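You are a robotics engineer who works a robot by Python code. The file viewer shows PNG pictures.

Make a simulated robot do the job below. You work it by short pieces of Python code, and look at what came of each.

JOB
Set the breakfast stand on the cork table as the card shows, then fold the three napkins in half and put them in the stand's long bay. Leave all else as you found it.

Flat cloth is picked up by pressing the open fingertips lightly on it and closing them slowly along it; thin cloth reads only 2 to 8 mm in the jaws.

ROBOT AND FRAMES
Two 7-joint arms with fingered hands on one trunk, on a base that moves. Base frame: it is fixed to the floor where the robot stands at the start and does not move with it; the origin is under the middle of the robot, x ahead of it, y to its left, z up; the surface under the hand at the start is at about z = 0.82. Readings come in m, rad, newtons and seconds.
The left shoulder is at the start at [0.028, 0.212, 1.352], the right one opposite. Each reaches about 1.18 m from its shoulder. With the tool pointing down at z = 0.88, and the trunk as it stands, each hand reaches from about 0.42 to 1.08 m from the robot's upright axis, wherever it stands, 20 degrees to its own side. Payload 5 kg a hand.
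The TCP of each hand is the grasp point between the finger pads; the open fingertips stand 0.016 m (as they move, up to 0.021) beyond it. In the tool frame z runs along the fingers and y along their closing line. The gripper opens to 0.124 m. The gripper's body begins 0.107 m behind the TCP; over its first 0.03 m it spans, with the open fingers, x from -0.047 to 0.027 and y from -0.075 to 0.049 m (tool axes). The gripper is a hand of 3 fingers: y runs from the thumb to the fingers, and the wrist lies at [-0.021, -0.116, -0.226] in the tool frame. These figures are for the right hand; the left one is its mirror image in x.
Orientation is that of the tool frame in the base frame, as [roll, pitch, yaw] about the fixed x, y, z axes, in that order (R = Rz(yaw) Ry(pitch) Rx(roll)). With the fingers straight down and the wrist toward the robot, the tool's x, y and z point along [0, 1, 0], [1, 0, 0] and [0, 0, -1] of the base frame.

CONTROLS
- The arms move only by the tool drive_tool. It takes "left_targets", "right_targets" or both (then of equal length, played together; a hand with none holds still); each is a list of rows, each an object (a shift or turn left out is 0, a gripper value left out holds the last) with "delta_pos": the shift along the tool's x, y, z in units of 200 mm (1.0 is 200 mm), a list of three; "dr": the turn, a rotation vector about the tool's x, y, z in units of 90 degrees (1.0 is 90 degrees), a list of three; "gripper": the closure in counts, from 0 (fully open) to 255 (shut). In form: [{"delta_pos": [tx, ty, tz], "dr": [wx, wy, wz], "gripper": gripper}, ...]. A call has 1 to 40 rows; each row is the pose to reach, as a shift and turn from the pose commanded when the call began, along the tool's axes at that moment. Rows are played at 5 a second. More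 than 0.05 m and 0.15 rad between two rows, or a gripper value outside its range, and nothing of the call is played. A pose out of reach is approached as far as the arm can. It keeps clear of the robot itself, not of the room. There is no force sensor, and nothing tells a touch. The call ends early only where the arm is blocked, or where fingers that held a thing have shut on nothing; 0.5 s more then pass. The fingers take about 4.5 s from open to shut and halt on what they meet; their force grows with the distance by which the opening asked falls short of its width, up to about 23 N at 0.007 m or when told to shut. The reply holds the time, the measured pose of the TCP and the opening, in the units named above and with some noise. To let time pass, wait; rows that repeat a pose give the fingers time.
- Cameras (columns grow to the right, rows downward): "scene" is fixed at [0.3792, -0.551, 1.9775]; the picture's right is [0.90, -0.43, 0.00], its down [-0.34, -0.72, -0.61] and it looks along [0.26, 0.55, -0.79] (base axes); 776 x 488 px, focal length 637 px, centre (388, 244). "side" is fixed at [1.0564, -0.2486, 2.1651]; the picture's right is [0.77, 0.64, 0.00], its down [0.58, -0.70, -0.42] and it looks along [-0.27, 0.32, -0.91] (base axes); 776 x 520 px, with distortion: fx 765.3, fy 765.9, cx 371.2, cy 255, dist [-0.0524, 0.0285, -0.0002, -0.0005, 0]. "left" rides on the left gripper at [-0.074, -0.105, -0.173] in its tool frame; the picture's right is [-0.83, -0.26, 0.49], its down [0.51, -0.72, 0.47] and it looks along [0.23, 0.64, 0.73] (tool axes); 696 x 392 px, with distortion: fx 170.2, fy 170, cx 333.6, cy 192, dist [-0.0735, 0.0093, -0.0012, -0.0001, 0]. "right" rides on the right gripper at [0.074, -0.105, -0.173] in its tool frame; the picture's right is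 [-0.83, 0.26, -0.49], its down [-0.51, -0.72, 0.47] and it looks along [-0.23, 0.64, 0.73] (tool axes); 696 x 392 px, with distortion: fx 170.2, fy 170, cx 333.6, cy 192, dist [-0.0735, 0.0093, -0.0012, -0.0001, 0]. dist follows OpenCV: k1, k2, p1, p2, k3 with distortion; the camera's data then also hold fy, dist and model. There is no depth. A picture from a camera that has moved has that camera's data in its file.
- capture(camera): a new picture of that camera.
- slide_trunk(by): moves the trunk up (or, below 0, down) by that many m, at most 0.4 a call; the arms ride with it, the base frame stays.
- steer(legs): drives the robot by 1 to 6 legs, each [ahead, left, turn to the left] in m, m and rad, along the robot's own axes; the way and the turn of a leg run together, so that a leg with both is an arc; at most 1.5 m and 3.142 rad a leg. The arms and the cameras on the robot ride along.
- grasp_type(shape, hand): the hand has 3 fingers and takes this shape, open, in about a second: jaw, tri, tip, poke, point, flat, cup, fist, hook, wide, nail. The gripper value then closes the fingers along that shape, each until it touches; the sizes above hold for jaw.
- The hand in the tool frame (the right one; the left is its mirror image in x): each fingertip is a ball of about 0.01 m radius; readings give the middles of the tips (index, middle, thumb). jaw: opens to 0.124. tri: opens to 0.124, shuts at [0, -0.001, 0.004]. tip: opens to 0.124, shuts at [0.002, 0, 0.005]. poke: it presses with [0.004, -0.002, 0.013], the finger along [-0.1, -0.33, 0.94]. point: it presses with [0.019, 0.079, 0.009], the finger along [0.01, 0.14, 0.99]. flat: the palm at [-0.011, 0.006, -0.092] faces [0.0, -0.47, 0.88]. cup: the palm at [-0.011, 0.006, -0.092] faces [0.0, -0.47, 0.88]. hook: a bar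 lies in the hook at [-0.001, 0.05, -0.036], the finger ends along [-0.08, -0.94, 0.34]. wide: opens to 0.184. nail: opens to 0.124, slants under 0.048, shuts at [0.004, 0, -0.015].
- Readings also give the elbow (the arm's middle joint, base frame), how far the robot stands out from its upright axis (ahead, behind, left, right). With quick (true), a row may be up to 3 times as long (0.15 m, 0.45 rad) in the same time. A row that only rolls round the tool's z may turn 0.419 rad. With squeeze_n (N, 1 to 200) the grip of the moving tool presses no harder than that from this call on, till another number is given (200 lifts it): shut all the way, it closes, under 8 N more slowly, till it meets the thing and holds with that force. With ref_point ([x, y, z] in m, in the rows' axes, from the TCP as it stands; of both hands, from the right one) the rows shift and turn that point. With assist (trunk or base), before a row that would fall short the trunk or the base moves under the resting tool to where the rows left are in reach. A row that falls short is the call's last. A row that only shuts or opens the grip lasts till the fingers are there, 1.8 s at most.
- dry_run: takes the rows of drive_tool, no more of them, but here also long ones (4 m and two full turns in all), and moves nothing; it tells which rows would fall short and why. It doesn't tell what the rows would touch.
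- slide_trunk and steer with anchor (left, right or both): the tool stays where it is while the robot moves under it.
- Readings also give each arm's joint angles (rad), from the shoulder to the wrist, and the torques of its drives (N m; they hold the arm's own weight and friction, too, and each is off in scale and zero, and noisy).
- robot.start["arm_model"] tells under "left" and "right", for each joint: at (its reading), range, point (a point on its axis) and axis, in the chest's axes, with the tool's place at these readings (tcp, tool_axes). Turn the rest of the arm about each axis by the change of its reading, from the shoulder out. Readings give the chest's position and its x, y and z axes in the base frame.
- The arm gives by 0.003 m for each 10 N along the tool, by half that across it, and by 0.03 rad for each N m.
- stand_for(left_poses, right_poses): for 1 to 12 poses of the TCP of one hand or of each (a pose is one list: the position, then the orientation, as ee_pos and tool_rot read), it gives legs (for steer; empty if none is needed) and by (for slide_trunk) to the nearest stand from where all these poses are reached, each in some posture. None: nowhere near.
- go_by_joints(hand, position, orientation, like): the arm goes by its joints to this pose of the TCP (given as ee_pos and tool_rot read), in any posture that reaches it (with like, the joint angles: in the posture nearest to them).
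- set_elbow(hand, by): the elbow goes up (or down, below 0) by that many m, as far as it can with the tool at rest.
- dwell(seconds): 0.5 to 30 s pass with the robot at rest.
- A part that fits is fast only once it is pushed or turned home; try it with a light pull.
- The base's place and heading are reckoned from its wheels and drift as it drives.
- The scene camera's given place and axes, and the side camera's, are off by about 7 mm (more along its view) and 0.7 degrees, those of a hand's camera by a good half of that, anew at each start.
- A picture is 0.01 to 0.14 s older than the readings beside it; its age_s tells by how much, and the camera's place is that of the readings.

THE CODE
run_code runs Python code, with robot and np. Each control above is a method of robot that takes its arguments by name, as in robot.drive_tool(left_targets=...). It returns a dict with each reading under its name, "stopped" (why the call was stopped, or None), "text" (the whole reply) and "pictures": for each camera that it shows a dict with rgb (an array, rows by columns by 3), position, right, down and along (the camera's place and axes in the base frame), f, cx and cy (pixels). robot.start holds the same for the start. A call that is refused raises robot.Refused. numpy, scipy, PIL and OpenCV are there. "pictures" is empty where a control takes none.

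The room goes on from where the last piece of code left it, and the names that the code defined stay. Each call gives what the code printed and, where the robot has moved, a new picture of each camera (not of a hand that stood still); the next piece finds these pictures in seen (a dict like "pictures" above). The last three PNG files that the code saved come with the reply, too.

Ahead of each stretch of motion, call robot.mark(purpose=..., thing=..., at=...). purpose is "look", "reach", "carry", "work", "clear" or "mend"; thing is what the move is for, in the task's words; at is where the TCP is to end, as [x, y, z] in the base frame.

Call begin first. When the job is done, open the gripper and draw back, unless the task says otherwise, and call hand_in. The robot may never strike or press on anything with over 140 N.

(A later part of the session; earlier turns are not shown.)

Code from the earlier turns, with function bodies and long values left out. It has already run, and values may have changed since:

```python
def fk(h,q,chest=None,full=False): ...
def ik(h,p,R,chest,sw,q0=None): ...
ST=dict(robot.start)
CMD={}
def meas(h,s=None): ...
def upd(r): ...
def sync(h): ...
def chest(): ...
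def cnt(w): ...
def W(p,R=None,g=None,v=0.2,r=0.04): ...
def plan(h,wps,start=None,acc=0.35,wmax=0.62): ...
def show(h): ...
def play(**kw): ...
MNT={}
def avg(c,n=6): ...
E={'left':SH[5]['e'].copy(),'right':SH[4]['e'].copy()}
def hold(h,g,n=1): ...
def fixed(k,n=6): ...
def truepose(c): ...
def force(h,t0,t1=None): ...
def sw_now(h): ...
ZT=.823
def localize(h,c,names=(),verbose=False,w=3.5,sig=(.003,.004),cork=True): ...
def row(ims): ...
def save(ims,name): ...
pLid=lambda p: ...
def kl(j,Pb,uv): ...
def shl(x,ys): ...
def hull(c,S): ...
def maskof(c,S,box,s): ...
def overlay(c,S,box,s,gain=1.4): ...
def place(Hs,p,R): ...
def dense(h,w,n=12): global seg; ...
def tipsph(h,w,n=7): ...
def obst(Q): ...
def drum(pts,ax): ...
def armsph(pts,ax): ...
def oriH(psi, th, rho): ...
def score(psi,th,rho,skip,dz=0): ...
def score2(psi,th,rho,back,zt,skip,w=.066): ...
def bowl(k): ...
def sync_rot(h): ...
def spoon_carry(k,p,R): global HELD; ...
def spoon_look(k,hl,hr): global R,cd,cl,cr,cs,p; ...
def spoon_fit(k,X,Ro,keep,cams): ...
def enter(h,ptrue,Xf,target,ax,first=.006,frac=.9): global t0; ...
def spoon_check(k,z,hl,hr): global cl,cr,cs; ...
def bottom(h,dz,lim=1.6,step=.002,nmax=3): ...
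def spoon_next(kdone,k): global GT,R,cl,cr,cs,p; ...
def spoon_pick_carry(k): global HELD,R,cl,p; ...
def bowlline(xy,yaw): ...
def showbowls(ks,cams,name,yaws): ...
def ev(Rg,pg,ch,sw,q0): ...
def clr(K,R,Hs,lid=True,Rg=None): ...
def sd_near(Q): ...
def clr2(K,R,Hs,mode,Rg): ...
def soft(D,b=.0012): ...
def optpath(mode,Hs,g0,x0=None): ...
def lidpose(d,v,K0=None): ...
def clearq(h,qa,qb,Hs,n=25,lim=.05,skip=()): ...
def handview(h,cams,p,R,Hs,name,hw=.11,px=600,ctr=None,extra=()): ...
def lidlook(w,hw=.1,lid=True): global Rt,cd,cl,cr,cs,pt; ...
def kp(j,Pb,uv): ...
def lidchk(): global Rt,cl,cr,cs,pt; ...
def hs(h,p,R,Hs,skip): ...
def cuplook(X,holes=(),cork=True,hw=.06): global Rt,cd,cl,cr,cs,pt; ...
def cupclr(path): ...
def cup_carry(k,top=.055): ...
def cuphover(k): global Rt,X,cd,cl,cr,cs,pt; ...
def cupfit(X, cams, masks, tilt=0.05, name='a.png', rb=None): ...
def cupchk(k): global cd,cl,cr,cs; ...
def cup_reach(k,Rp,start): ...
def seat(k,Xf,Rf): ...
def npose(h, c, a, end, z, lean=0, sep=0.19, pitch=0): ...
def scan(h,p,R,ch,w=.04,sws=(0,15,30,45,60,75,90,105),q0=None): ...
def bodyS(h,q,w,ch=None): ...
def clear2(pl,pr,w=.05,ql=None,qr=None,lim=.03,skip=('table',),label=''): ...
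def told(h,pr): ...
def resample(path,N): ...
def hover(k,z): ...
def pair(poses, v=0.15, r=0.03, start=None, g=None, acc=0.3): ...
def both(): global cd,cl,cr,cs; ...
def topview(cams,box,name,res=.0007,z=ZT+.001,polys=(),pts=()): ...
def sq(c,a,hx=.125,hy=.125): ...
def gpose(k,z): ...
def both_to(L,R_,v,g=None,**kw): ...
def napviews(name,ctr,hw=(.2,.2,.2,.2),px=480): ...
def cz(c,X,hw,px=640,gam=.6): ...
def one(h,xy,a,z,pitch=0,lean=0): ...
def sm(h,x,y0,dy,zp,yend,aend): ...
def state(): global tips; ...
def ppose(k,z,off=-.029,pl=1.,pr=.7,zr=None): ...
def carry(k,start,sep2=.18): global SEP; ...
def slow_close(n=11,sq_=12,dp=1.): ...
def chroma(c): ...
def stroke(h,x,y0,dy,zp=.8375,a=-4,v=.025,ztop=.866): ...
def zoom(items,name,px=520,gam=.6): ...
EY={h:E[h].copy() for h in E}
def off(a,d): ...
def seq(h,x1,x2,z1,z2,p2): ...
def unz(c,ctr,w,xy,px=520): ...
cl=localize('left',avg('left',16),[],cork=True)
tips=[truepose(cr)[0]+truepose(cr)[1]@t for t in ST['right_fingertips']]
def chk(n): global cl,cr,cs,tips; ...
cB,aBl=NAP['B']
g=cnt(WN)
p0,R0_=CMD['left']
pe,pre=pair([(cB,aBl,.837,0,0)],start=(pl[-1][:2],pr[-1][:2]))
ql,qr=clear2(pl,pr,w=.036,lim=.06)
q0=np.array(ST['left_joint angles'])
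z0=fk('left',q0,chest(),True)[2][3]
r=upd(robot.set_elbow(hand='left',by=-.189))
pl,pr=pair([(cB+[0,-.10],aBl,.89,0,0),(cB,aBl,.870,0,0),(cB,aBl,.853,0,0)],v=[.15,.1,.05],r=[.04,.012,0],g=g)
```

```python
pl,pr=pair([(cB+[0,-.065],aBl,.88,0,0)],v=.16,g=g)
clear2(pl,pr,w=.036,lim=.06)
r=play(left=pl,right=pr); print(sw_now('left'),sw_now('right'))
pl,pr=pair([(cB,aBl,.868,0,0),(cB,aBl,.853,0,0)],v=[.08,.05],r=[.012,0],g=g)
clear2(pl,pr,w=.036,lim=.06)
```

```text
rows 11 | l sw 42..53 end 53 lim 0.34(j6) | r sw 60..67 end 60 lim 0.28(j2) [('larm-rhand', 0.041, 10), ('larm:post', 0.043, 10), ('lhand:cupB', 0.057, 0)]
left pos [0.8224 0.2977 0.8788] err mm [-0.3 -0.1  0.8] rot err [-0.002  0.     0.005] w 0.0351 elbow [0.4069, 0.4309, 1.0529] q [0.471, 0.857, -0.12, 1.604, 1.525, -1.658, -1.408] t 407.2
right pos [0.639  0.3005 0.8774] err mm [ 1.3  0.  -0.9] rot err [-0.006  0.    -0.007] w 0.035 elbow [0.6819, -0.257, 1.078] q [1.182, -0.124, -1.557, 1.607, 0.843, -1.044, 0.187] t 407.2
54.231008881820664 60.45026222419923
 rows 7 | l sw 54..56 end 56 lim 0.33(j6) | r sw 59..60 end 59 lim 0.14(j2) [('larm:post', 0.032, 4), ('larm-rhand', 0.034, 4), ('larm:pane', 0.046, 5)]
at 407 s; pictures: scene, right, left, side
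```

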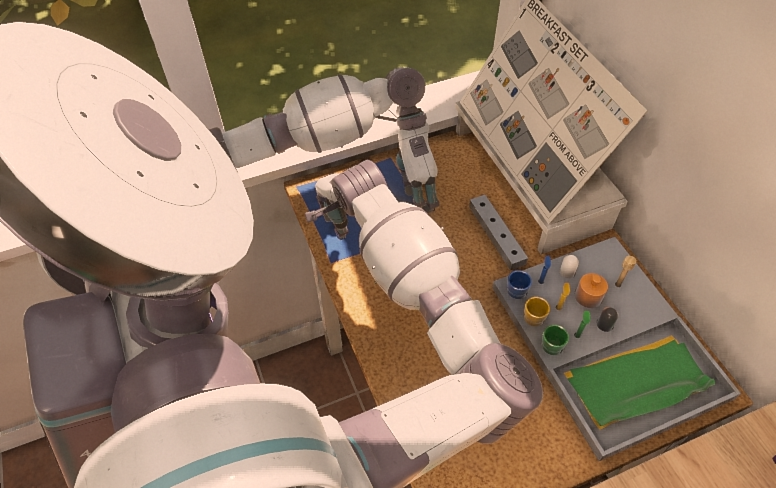

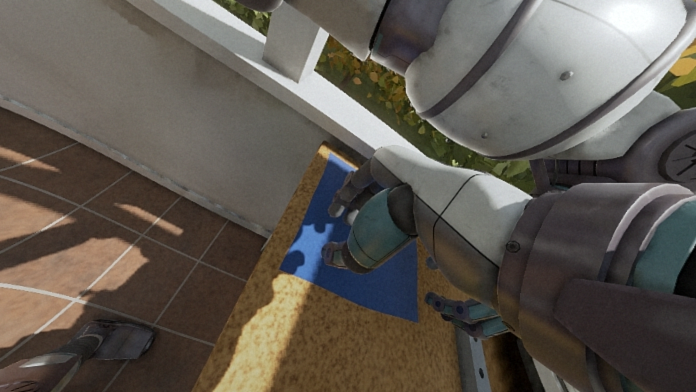

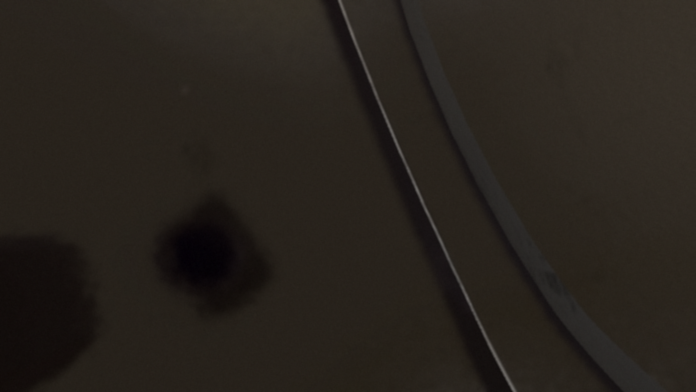

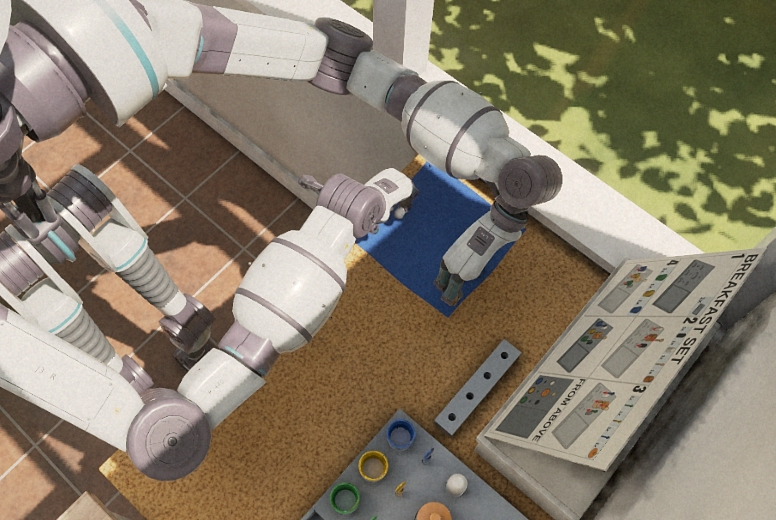

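```python
def camfa(q,h='left'):
    p,R,pts,ax=fk(h,q,chest(),True); cp=p+R@MNT[h][0]
    a=ax[4]/np.linalg.norm(ax[4]); d=cp-pts[5]; s=d@a
    return round(float(s),3),round(float(np.linalg.norm(d-s*a)),3)
print('now',camfa(ST['left_joint angles']),ST['left_joint angles'],ST['left_joint torques'])
print('yellow lifted',camfa([0.73, 0.712, -0.377, 1.981, 1.487, -1.679, -0.885]))
print('yellow pinch',camfa([0.515, 0.702, -0.405, 1.819, 1.349, -1.475, -1.103]))
for ln in(0,5,10):
  for yaw in (0,-10,10):
    q,pts,e=ik('left',*one('left',(.824,.3615),aBl+yaw,.837,0,ln),chest(),56,np.array(ST['left_joint angles'])); print(ln,yaw,q.round(2),camfa(q))
cs=fixed('scene'); cd=fixed('side'); cr=localize('right',avg('right',8),[],cork=True)
cp=CMD['left'][0]+CMD['left'][1]@MNT['left'][0]
zoom([(cs,cp,.13),(cd,cp,.13),(cr,cp,.1),(cs,cp,.06)],'z_e2.png',gam=.9)
```

```text
now (0.101, 0.04) [0.471, 0.857, -0.12, 1.604, 1.525, -1.658, -1.408] [26.73, 30.06, 12.44, 10.28, 0.84, -0.26, 0.61]
yellow lifted (0.092, 0.058)
yellow pinch (0.089, 0.062)
0 0 [ 0.47  0.87 -0.11  1.43  1.52 -1.66 -1.59] (0.098, 0.047)
0 -10 [ 0.54  0.86 -0.17  1.39  1.51 -1.75 -1.73] (0.097, 0.048)
0 10 [ 0.41  0.87 -0.05  1.48  1.51 -1.57 -1.45] (0.096, 0.05)
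5 0 [ 0.41  0.87 -0.06  1.48  1.52 -1.6  -1.63] (0.094, 0.054)
5 -10 [ 0.47  0.87 -0.12  1.43  1.52 -1.7  -1.78] (0.093, 0.055)
5 10 [ 0.34  0.87  0.    1.53  1.5  -1.5  -1.48] (0.092, 0.057)
10 0 [ 0.34  0.87 -0.    1.53  1.52 -1.54 -1.68] (0.09, 0.061)
10 -10 [ 0.41  0.87 -0.06  1.47  1.53 -1.64 -1.83] (0.089, 0.062)
10 10 [ 0.28  0.86  0.05  1.58  1.49 -1.44 -1.53] (0.088, 0.063)
right e [-0.0039  0.0015  0.0016  0.0029  0.0009 -0.0035] holes 0 [] cork 40 0.09
at 407 s; pictures: z_e2.png
```

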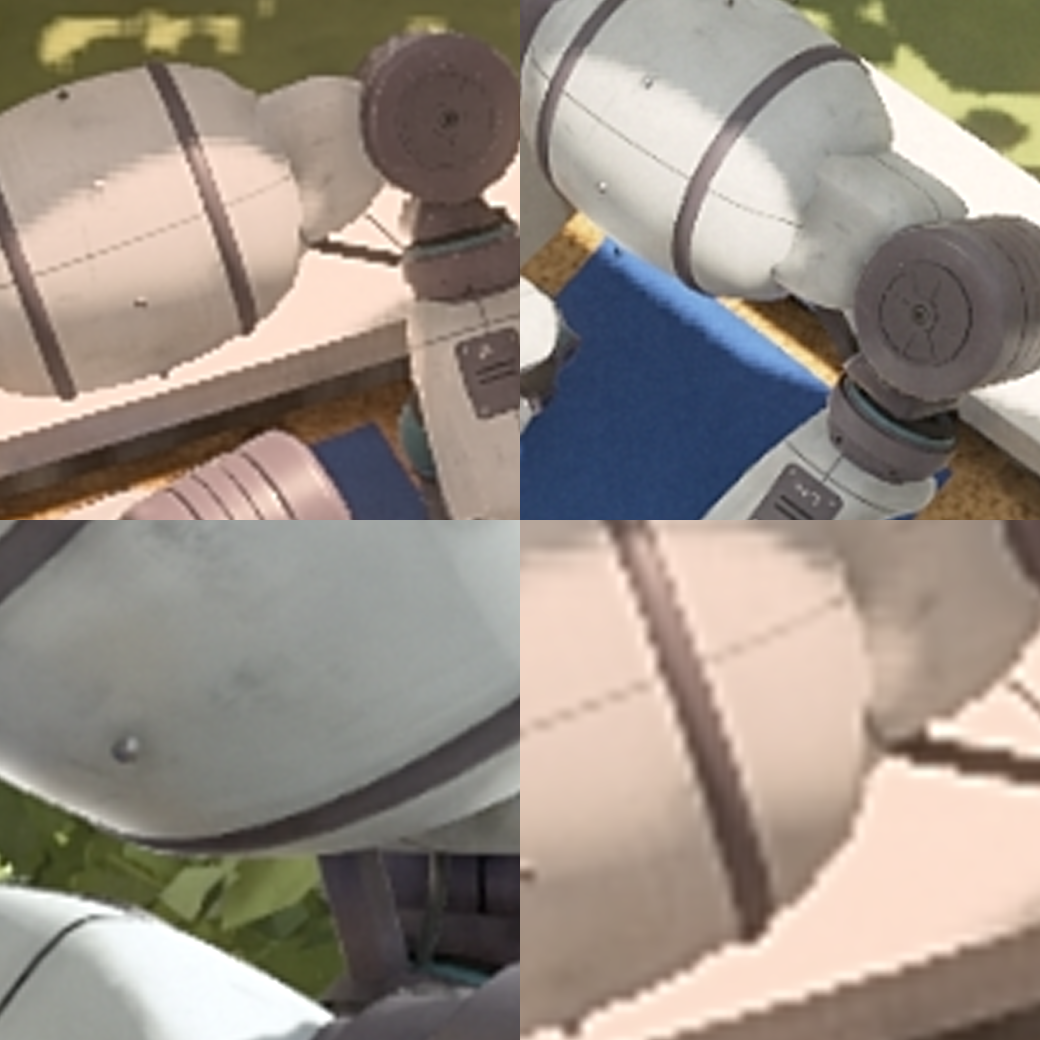

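```python
T0={h:ST[h+'_joint torques'] for h in('left','right')}
g=cnt(.040); xl,xr=np.array([.824,.3645]),np.array([.633,.3645])
pl=plan('left',[W(*one('left',xl,aBl,.856,-.4),v=.08,r=.01,g=g),W(*one('left',xl,aBl,.836,-.4),v=.03,g=g)])
pr=plan('right',[W(*one('right',xr,aBl,.856,.6),v=.08,r=.01,g=g),W(*one('right',xr,aBl,.837,.6),v=.03,g=g)])
clear2(pl,pr,w=.04,lim=.06); print(len(pl),len(pr))
r=play(left=pl,right=pr); print(sw_now('left'),sw_now('right'))
def stateB(n):
    global cr,cs,cd,tips
    cr=localize('right',avg('right',12),[],cork=True); cs=fixed('scene'); cd=fixed('side')
    for h in T0: print(h,force(h,T0[h]),ST[h+'_fingertips'])
    p,R=meas('left'); tips=[p+E['left'][:3]+R@t for t in ST['left_fingertips']]+[truepose(cr)[0]+truepose(cr)[1]@t for t in ST['right_fingertips']]; print(np.round(tips,4))
    topview([cr,cs,cd],(.57,.88,.21,.52),'tv_%s.png'%n,res=.0006,pts=tips)
    pL=(*xl,.84); pR=(*xr,.84)
    zoom([(cr,pL,.07),(cs,pL,.07),(cd,pL,.07),(cr,pR,.07),(cs,pR,.07),(cd,pR,.07)],'z_%s.png'%n,gam=.8)
stateB('e3')
```

```text
rows 9 | l sw 54..56 end 56 lim 0.34(j6) | r sw 59..60 end 59 lim 0.14(j2) [('larm:post', 0.033, 4), ('larm-rhand', 0.036, 3), ('larm:pane', 0.046, 5)]
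9 8
left pos [0.8226 0.3646 0.8386] err mm [-0.1 -1.2  4.6] rot err [-0.007 -0.007  0.005] w 0.04 elbow [0.406, 0.4339, 1.057] q [0.468, 0.867, -0.103, 1.431, 1.515, -1.662, -1.588] t 409.4
right pos [0.6376 0.3627 0.8378] err mm [0.9 0.2 2.5] rot err [ 0.005 -0.004 -0.   ] w 0.0392 elbow [0.6572, -0.195, 1.0741] q [1.145, -0.257, -1.592, 1.382, 0.843, -0.96, 0.122] t 409.4
55.76776454593322 59.302509965565356
right e [-0.004   0.001   0.002   0.0025  0.0009 -0.0009] holes 0 [] cork 9 0.13
left [ 3.2 -1.3  9. ] [[-0.0078, 0.0289, 0.0049], [0.016, 0.0287, 0.0058], [-0.0005, -0.0309, 0.0029]]
right [ 3.  -0.9  8.9] [[0.0081, 0.0287, 0.0049], [-0.0153, 0.0288, 0.0048], [0.0002, -0.0294, 0.0046]]
[[0.8154 0.3346 0.8356]
 [0.8392 0.3342 0.8349]
 [0.8242 0.3942 0.8377]
 [0.6274 0.3923 0.8346]
 [0.6508 0.3916 0.8347]
 [0.6334 0.334  0.8352]]
at 409 s; pictures: scene, right, left, side, tv_e3.png, z_e3.png
```

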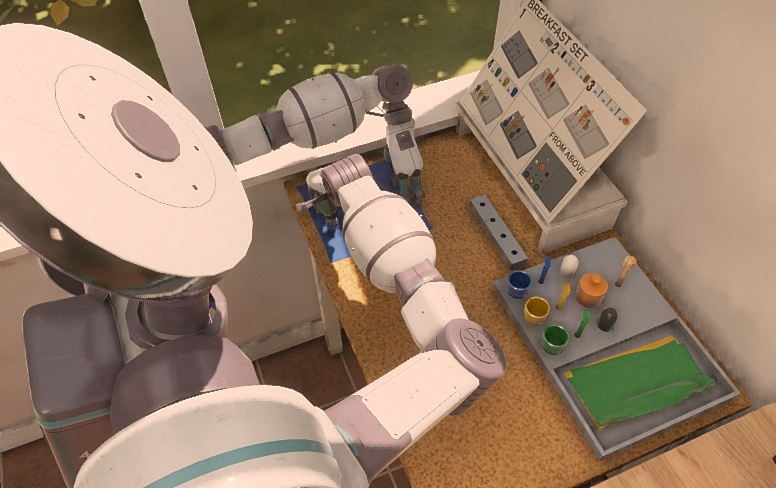

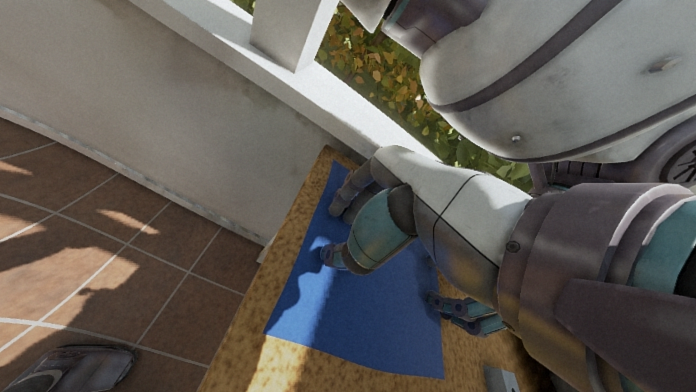

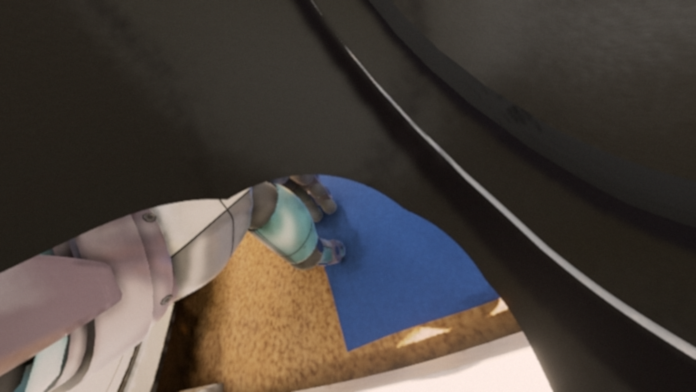

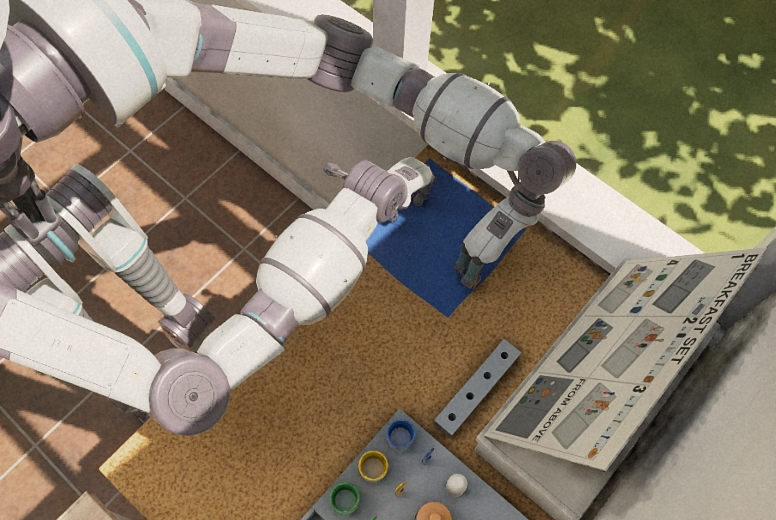

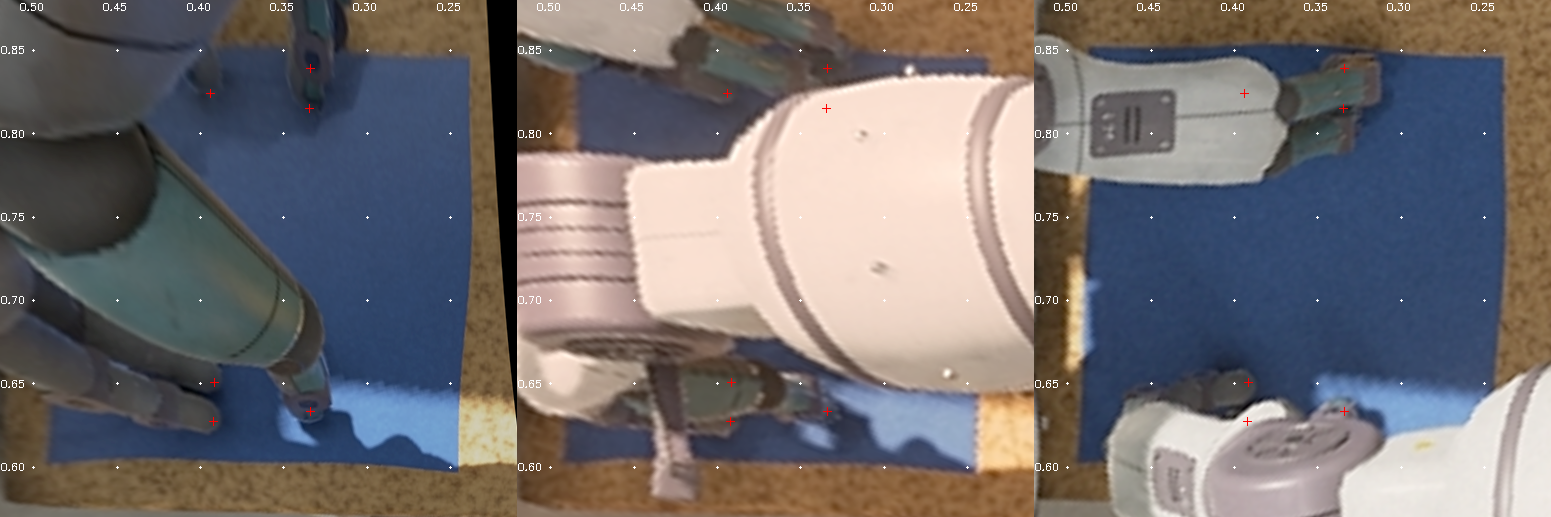

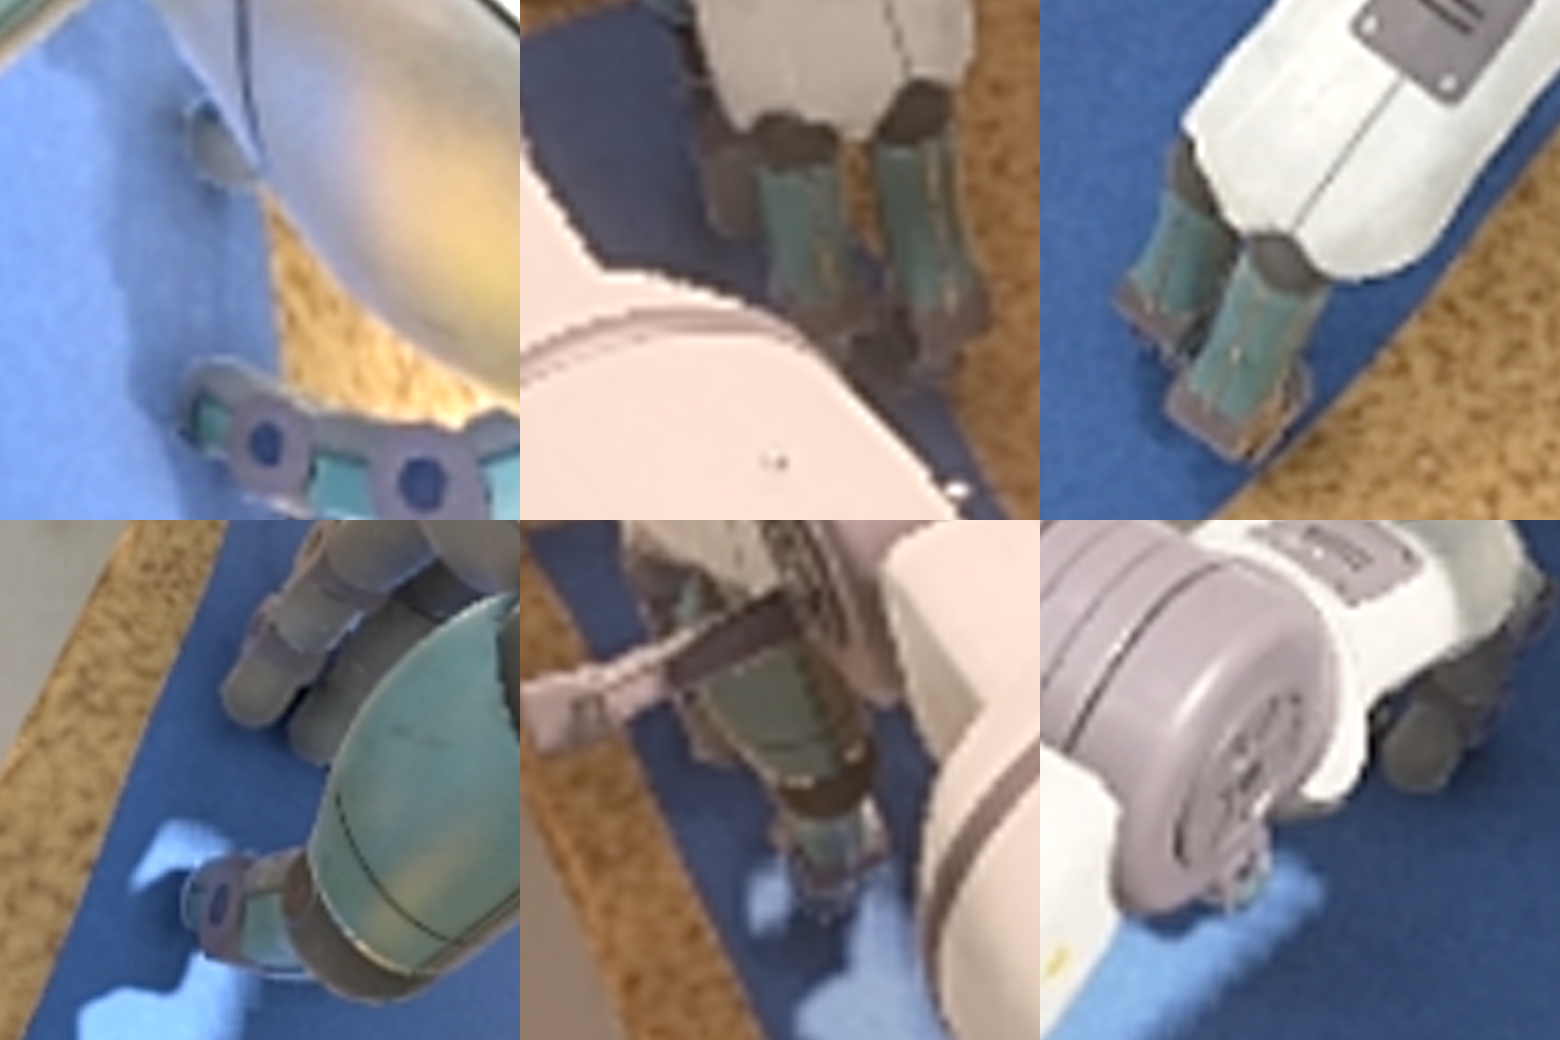

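```python
r=play(left=hold('left',255,1),right=hold('right',255,1),squeeze_n=6)
print(r['stopped'])
stateB('e4')
```

```text
left pos [0.8226 0.3673 0.8386] err mm [-0.1  1.5  4.6] rot err [ 0.006 -0.005  0.003] w 0.0048 elbow [0.4059, 0.435, 1.058] q [0.471, 0.871, -0.106, 1.435, 1.506, -1.662, -1.587] t 412.4
right pos [0.6365 0.3633 0.8373] err mm [-0.2  0.8  2. ] rot err [ 0.004 -0.    -0.   ] w 0.0 elbow [0.657, -0.1939, 1.0741] q [1.145, -0.257, -1.592, 1.382, 0.843, -0.962, 0.124] t 412.4
None
right e [-0.0042  0.0007  0.0021  0.0029  0.001  -0.0004] holes 0 [] cork 18 0.2
left [0.8 5.4 6.6] [[-0.0084, 0.0226, 0.004], [0.0155, 0.0083, 0.0039], [-0.0005, -0.0051, 0.0025]]
right [1.4 0.4 7.9] [[0.008, 0.0171, 0.0038], [-0.016, 0.0024, 0.0047], [0.0005, -0.0021, 0.0017]]
[[0.8149 0.3437 0.8363]
 [0.8392 0.3573 0.8367]
 [0.8236 0.3711 0.8382]
 [0.6257 0.3813 0.8355]
 [0.6492 0.3658 0.8347]
 [0.6326 0.3619 0.8377]]
at 413 s; pictures: scene, right, left, side, tv_e4.png, z_e4.png
```

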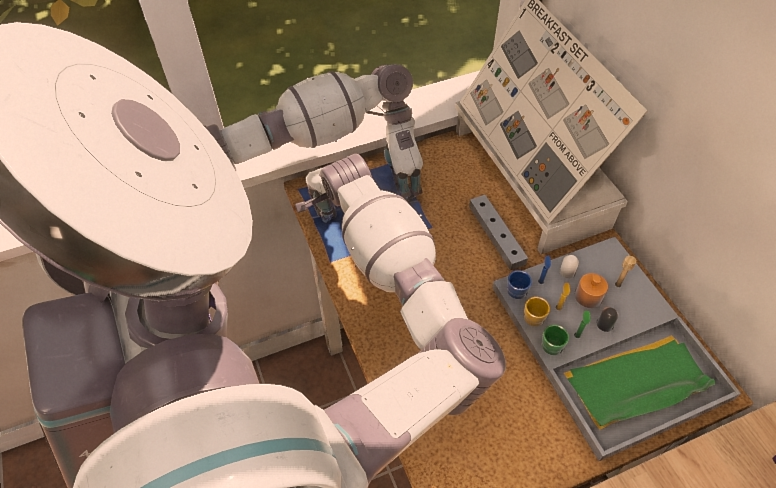

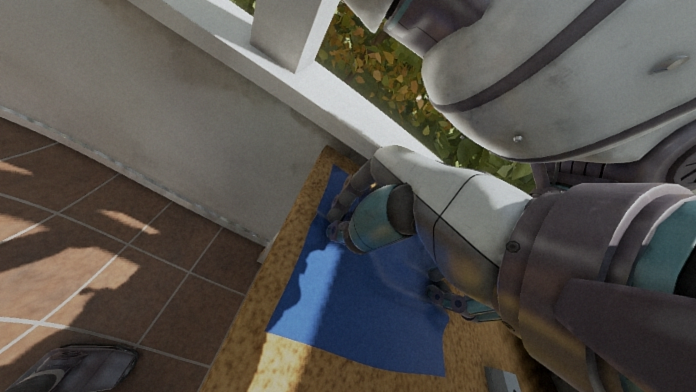

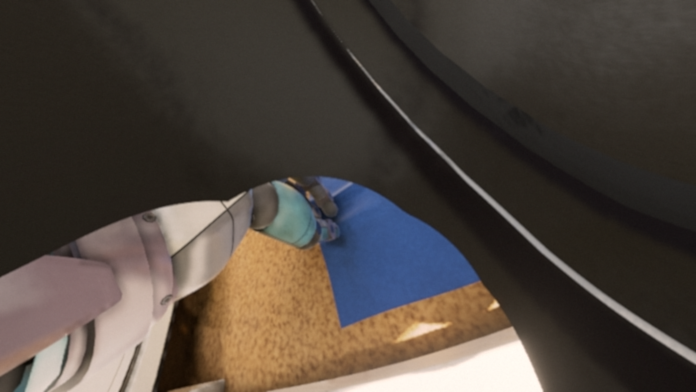

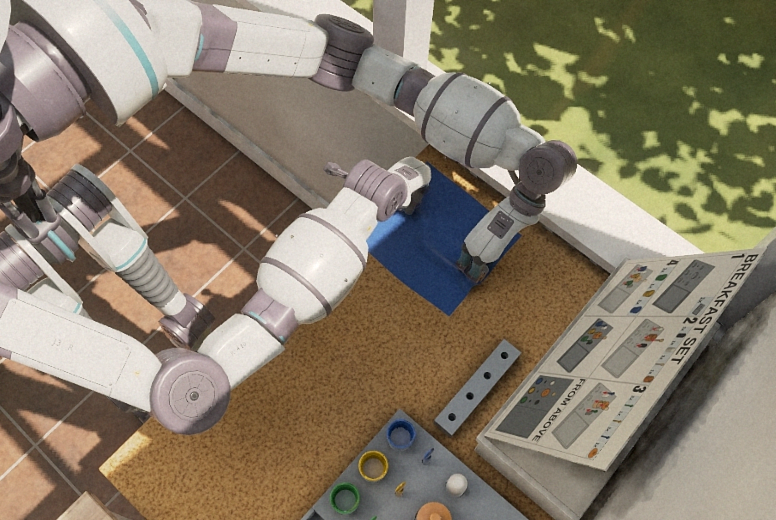

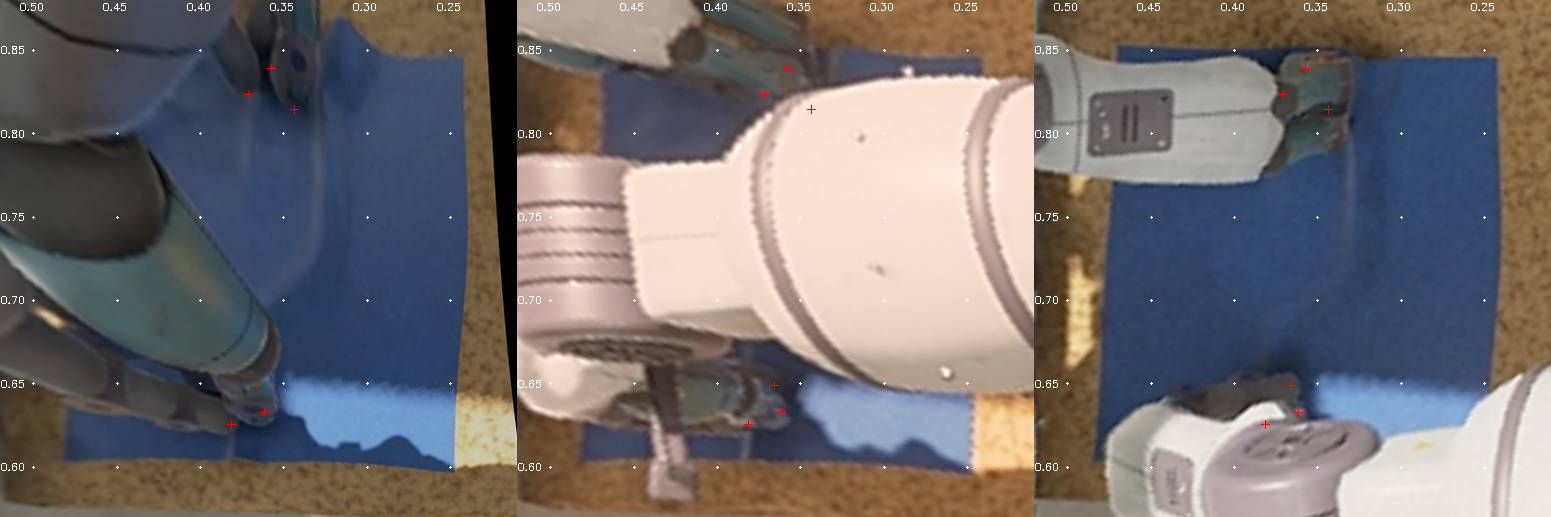

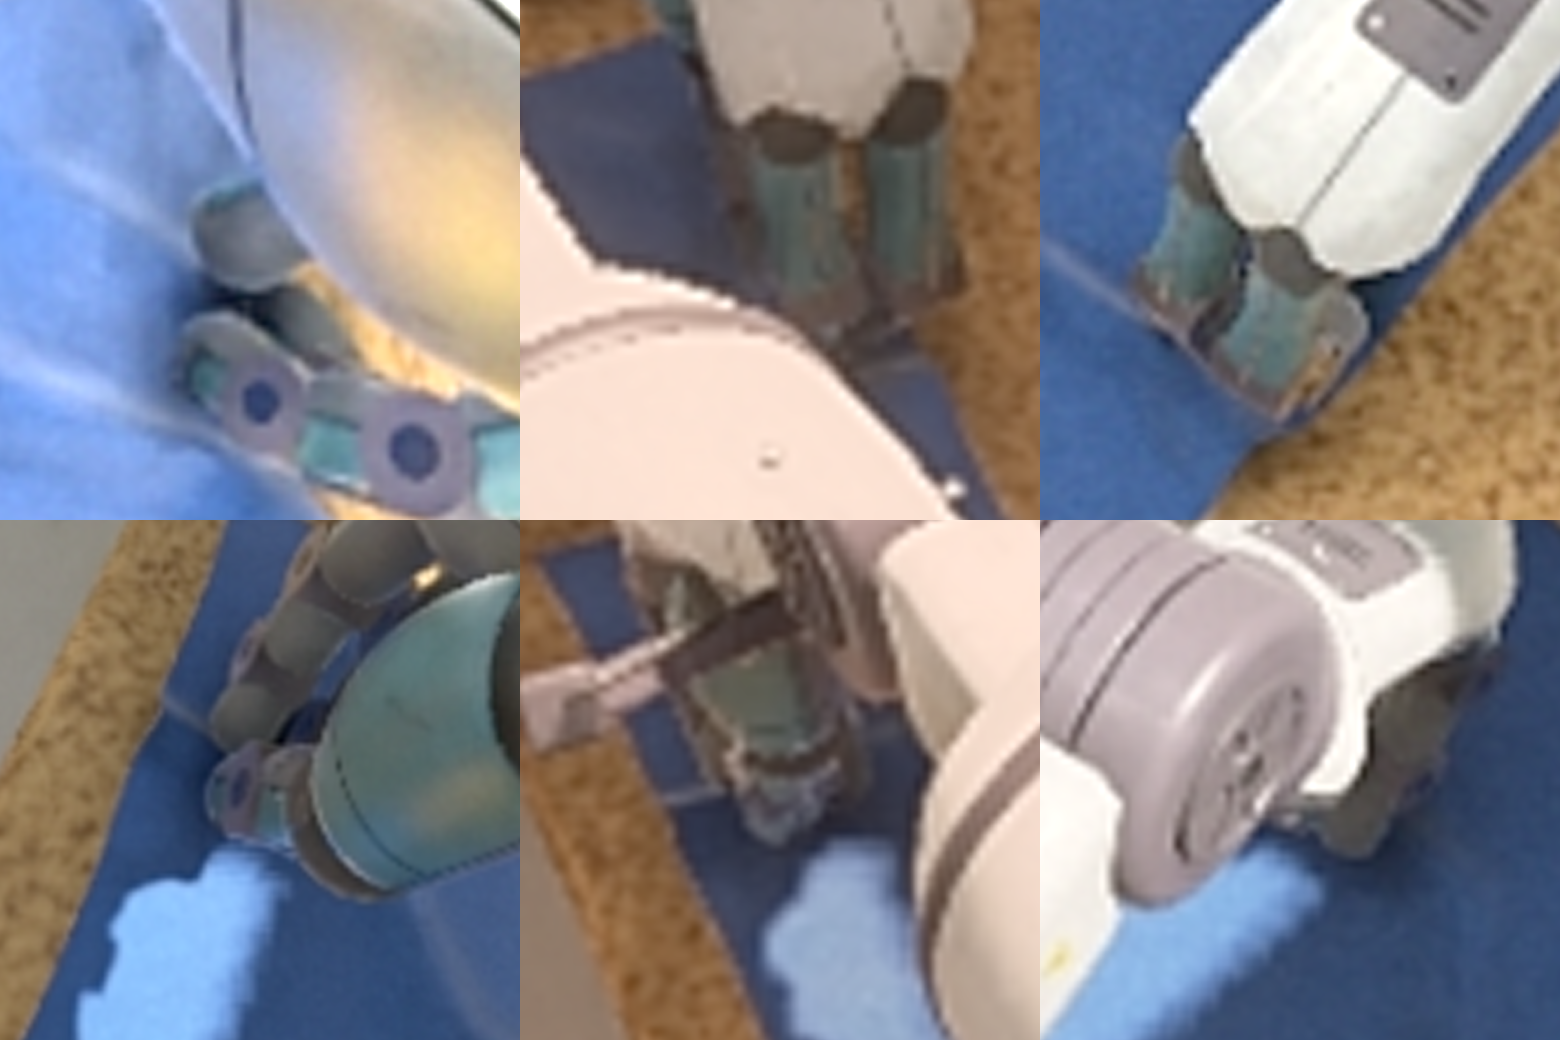

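```python
robot.mark(purpose='mend',thing='blue napkin',at=[.815,.03,.8375])
g=cnt(.032)
L0,R0=np.array([.818,.281]),np.array([.640,.287])
pl=plan('left',[W(*one('left',xl,aBl,.848,0),v=.05)]); pr=plan('right',[W(*one('right',xr,aBl,.848,0),v=.05)])
n=max(len(pl),len(pr)); pl+=[pl[-1]]*(n-len(pl)); pr+=[pr[-1]]*(n-len(pr))
pl=[(p,R,g if i>=1 else None) for i,(p,R,_) in enumerate(pl)]; pr=[(p,R,g if i>=1 else None) for i,(p,R,_) in enumerate(pr)]
pl+=plan('left',[W(*one('left',xl,aBl,.869,0),v=.04,r=.008,g=g),W(*one('left',L0,aBl,.869,.2),v=.1,r=.01,g=g),W(*one('left',L0,aBl,.852,.2),v=.05,g=g)],start=pl[-1][:2])
pr+=plan('right',[W(*one('right',xr,aBl,.869,0),v=.04,r=.008,g=g),W(*one('right',R0,aBl,.869,.1),v=.1,r=.01,g=g),W(*one('right',R0,aBl,.852,.1),v=.05,g=g)],start=pr[-1][:2])
clear2(pl,pr,w=.032,lim=.05); print(len(pl),len(pr))
r=play(left=pl,right=pr)
if r['stopped']: sync('left'); sync('right')
T0={h:ST[h+'_joint torques'] for h in('left','right')}
stateB('e5'); print(sw_now('left'),sw_now('right'))
```

```text
rows 11 | l sw 53..55 end 53 lim 0.31(j6) | r sw 59..60 end 60 lim 0.15(j2) [('larm:post', 0.033, 4), ('larm-rhand', 0.036, 4), ('larm:pane', 0.045, 2)]
11 11
left pos [0.8164 0.2819 0.8506] err mm [-0.3 -0.4  0.6] rot err [ 0.005 -0.     0.003] w 0.0315 elbow [0.4, 0.4209, 1.0388] q [0.442, 0.829, -0.131, 1.611, 1.489, -1.628, -1.417] t 415.4
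right pos [0.645  0.2847 0.8498] err mm [ 1.3 -0.3 -0.5] rot err [ 0.002 -0.005 -0.   ] w 0.0316 elbow [0.6781, -0.2741, 1.0669] q [1.159, -0.086, -1.576, 1.606, 0.829, -1.0, 0.159] t 415.4
right e [-0.0042  0.0015  0.0018  0.0016  0.0017 -0.0026] holes 0 [] cork 36 0.08
left [-0. -0. -0.] [[-0.0085, 0.0251, 0.0043], [0.0164, 0.0259, 0.005], [-0.0002, -0.0268, 0.003]]
right [-0. -0. -0.] [[0.0093, 0.0264, 0.0048], [-0.0163, 0.0263, 0.0059], [-0.0004, -0.0269, 0.004]]
[[0.8085 0.2558 0.8483]
 [0.8334 0.2543 0.8476]
 [0.8183 0.3074 0.8496]
 [0.6333 0.3131 0.8468]
 [0.6589 0.3121 0.8457]
 [0.6412 0.2595 0.8476]]
54.03937267870461 60.6554496379815
at 415 s; pictures: scene, right, left, side, tv_e5.png, z_e5.png
```

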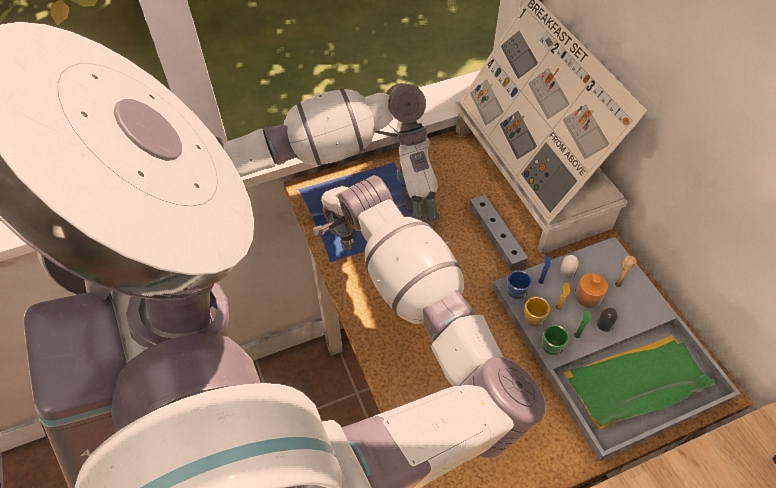

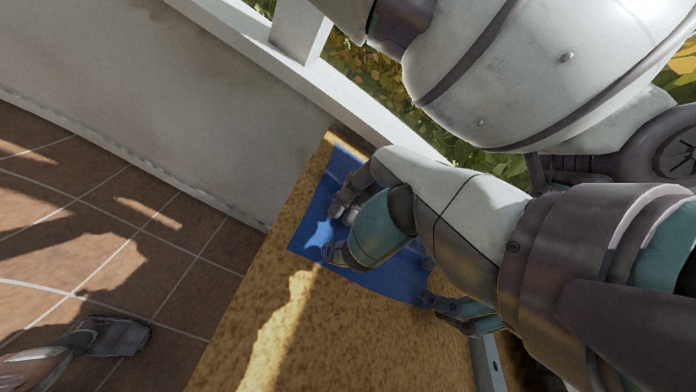

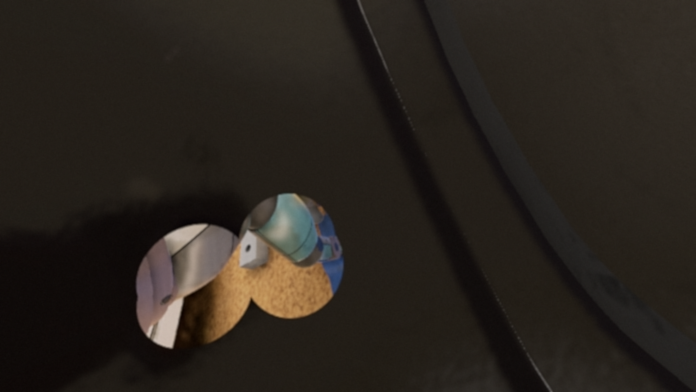

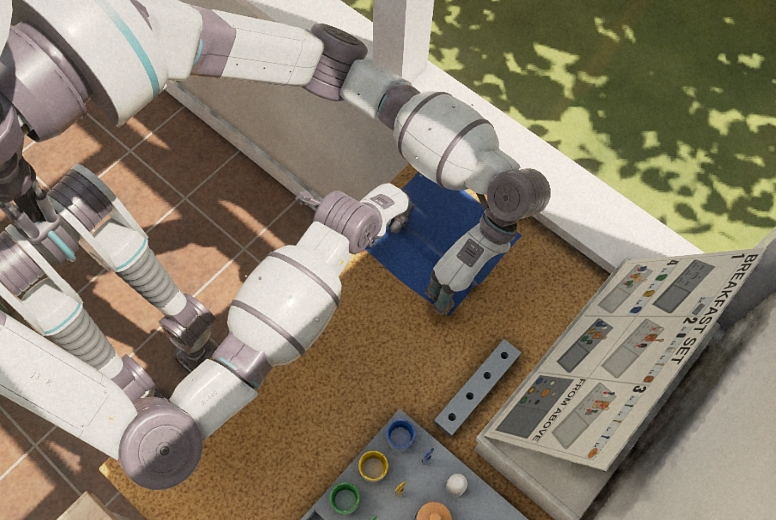

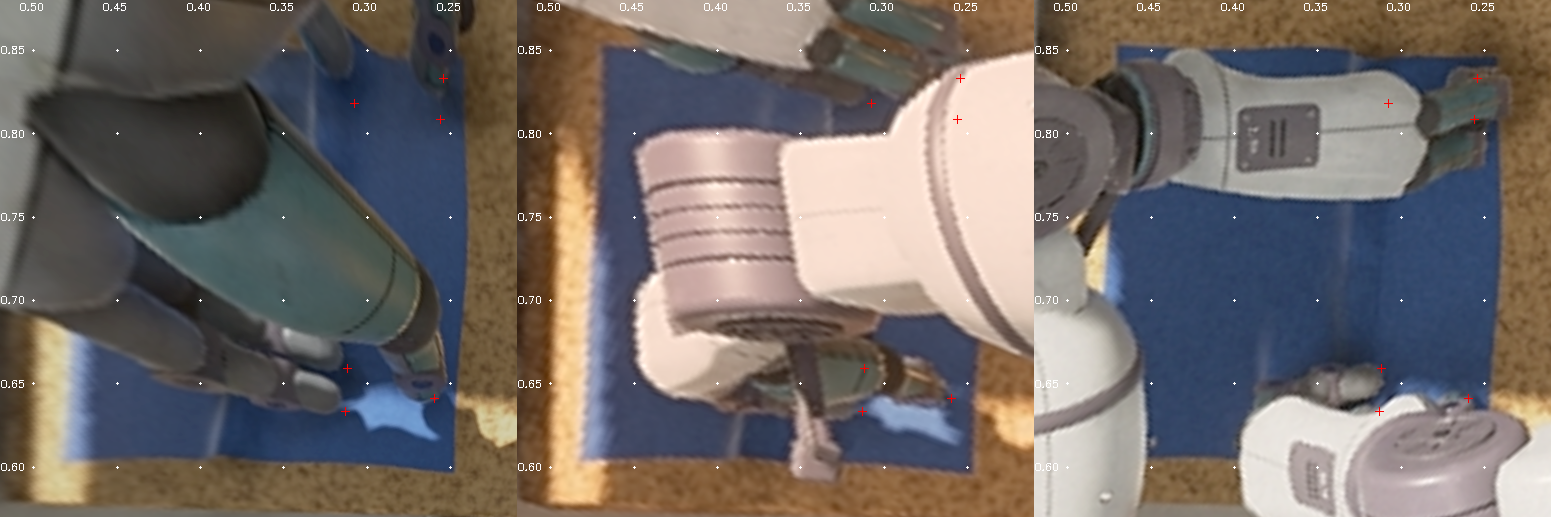

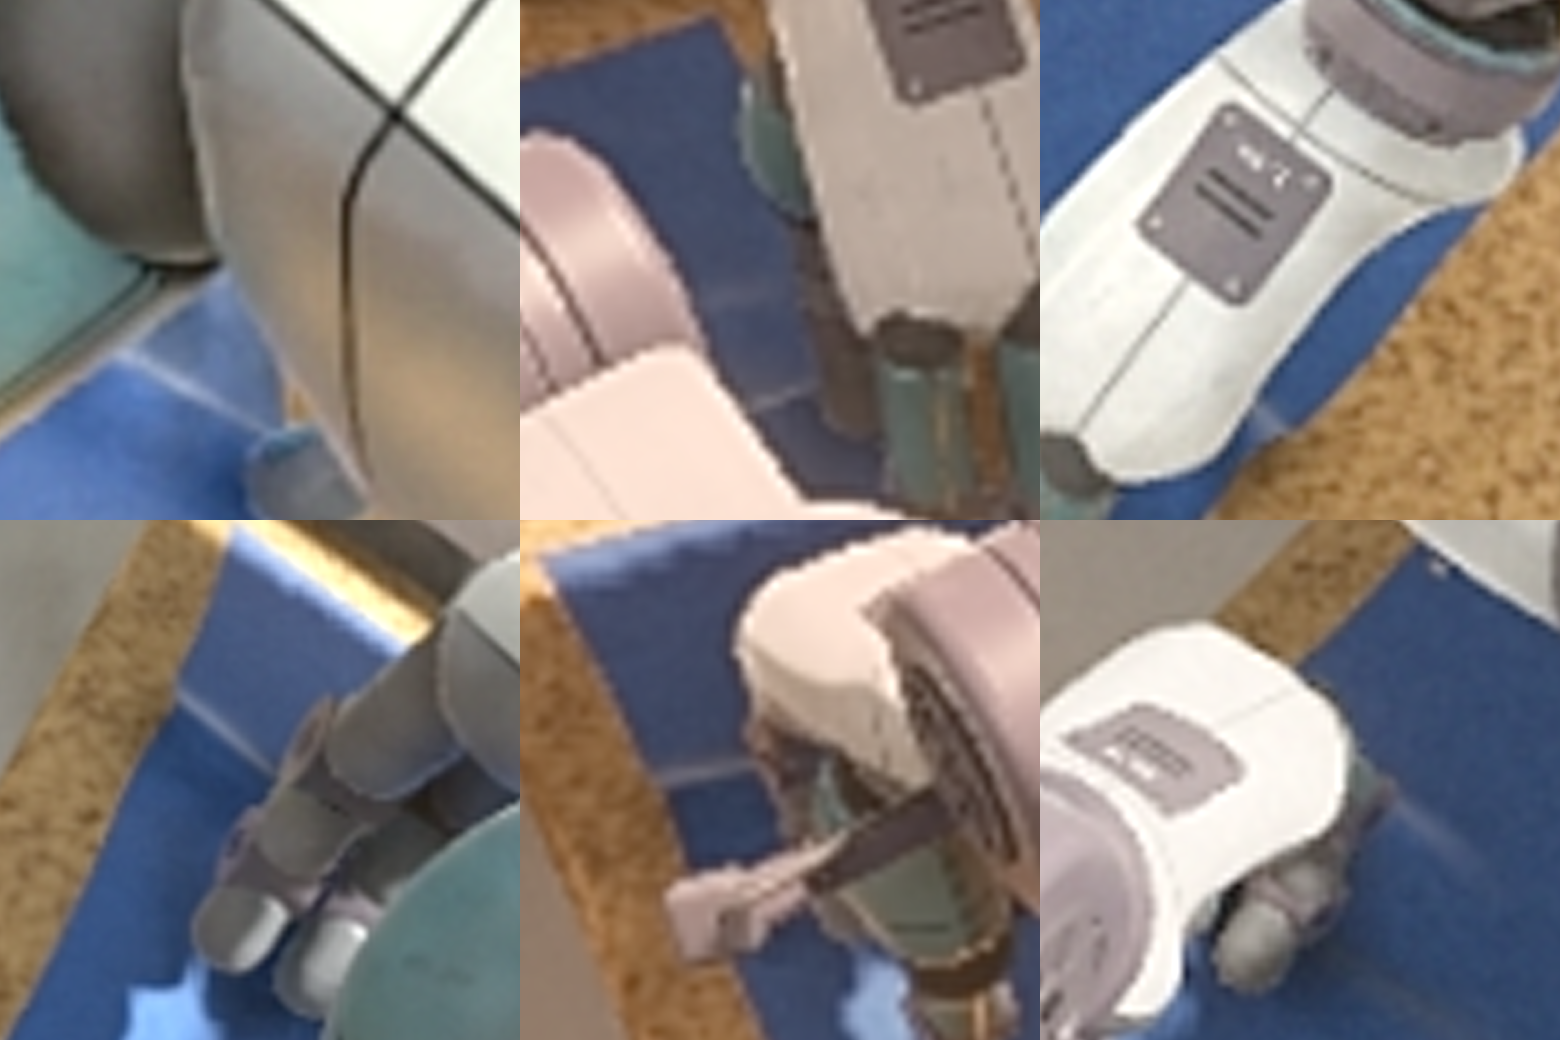

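```python
D=np.array([-.004,-.25])
a1=plan('left',[W(*one('left',L0,aBl,.8385,-1),v=.04)]); a2=plan('right',[W(*one('right',R0,aBl,.839,-4),v=.04)])
n=max(len(a1),len(a2)); a1+=[a1[-1]]*(n-len(a1)); a2+=[a2[-1]]*(n-len(a2))
s=np.linspace(0,1,19)[1:]; s=s*s*(3-2*s)*.7+.3*s
b1=[(*one('left',L0+D*t,aBl,.8385-.001*t,-1),None) for t in s]; b2=[(*one('right',R0+D*t,aBl,.839,-4),None) for t in s]
clear2(a1+b1,a2+b2,w=.032,lim=.04)
r=play(left=a1+b1,right=a2+b2)
state(); print(sw_now('left'),sw_now('right'))
topview([cl,cr,cs,cd],(.56,.87,-.05,.28),'tv_e6.png',res=.0008,pts=tips)
napviews('nv_e6.png',(.725,.11,ZT))
```

```text
rows 22 | l sw 41..54 end 41 lim 0.38(j6) | r sw 59..69 end 69 lim 0.32(j2) []
left pos [0.8125 0.0331 0.8376] err mm [-0.2  0.8  2.1] rot err [-0.004  0.     0.001] w 0.0325 elbow [0.4428, 0.3219, 0.97] q [0.513, 0.578, -0.375, 1.84, 1.223, -1.55, -1.051] t 420.2
right pos [0.6395 0.0361 0.8401] err mm [-0.2  1.1  2.8] rot err [ 0.002  0.002 -0.   ] w 0.0328 elbow [0.6449, -0.539, 1.0769] q [1.133, 0.476, -1.59, 2.077, 0.836, -0.859, 0.087] t 420.2
left [-2.5  8.7  8.5] [[-0.0096, 0.0267, 0.0049], [0.0164, 0.0259, 0.005], [-0.0002, -0.0268, 0.003]]
right [2.2 5.7 8.4] [[0.0093, 0.0264, 0.0048], [-0.0163, 0.0263, 0.0059], [-0.0004, -0.0269, 0.004]]
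left e [ 0.0012 -0.0021  0.0026 -0.0012 -0.0046  0.0031] holes 0 [] cork 36 0.1
right e [-0.0046  0.0022  0.0018  0.0022  0.0042 -0.0041] holes 0 [] cork 33 0.12
left true [0.8142 0.0318 0.8401] true-cmd [ 0.0015 -0.0005  0.0046]
right true [0.6358 0.0384 0.8419] true-cmd [-0.0039  0.0034  0.0046]
[[0.8039 0.0055 0.8348]
 [0.8299 0.0056 0.8349]
 [0.8147 0.0587 0.8375]
 [0.6275 0.0654 0.8391]
 [0.653  0.0645 0.8378]
 [0.6353 0.0119 0.836 ]]
41.837259885687395 69.54860367658502
at 420 s; pictures: scene, right, left, side, tv_e6.png, nv_e6.png
```

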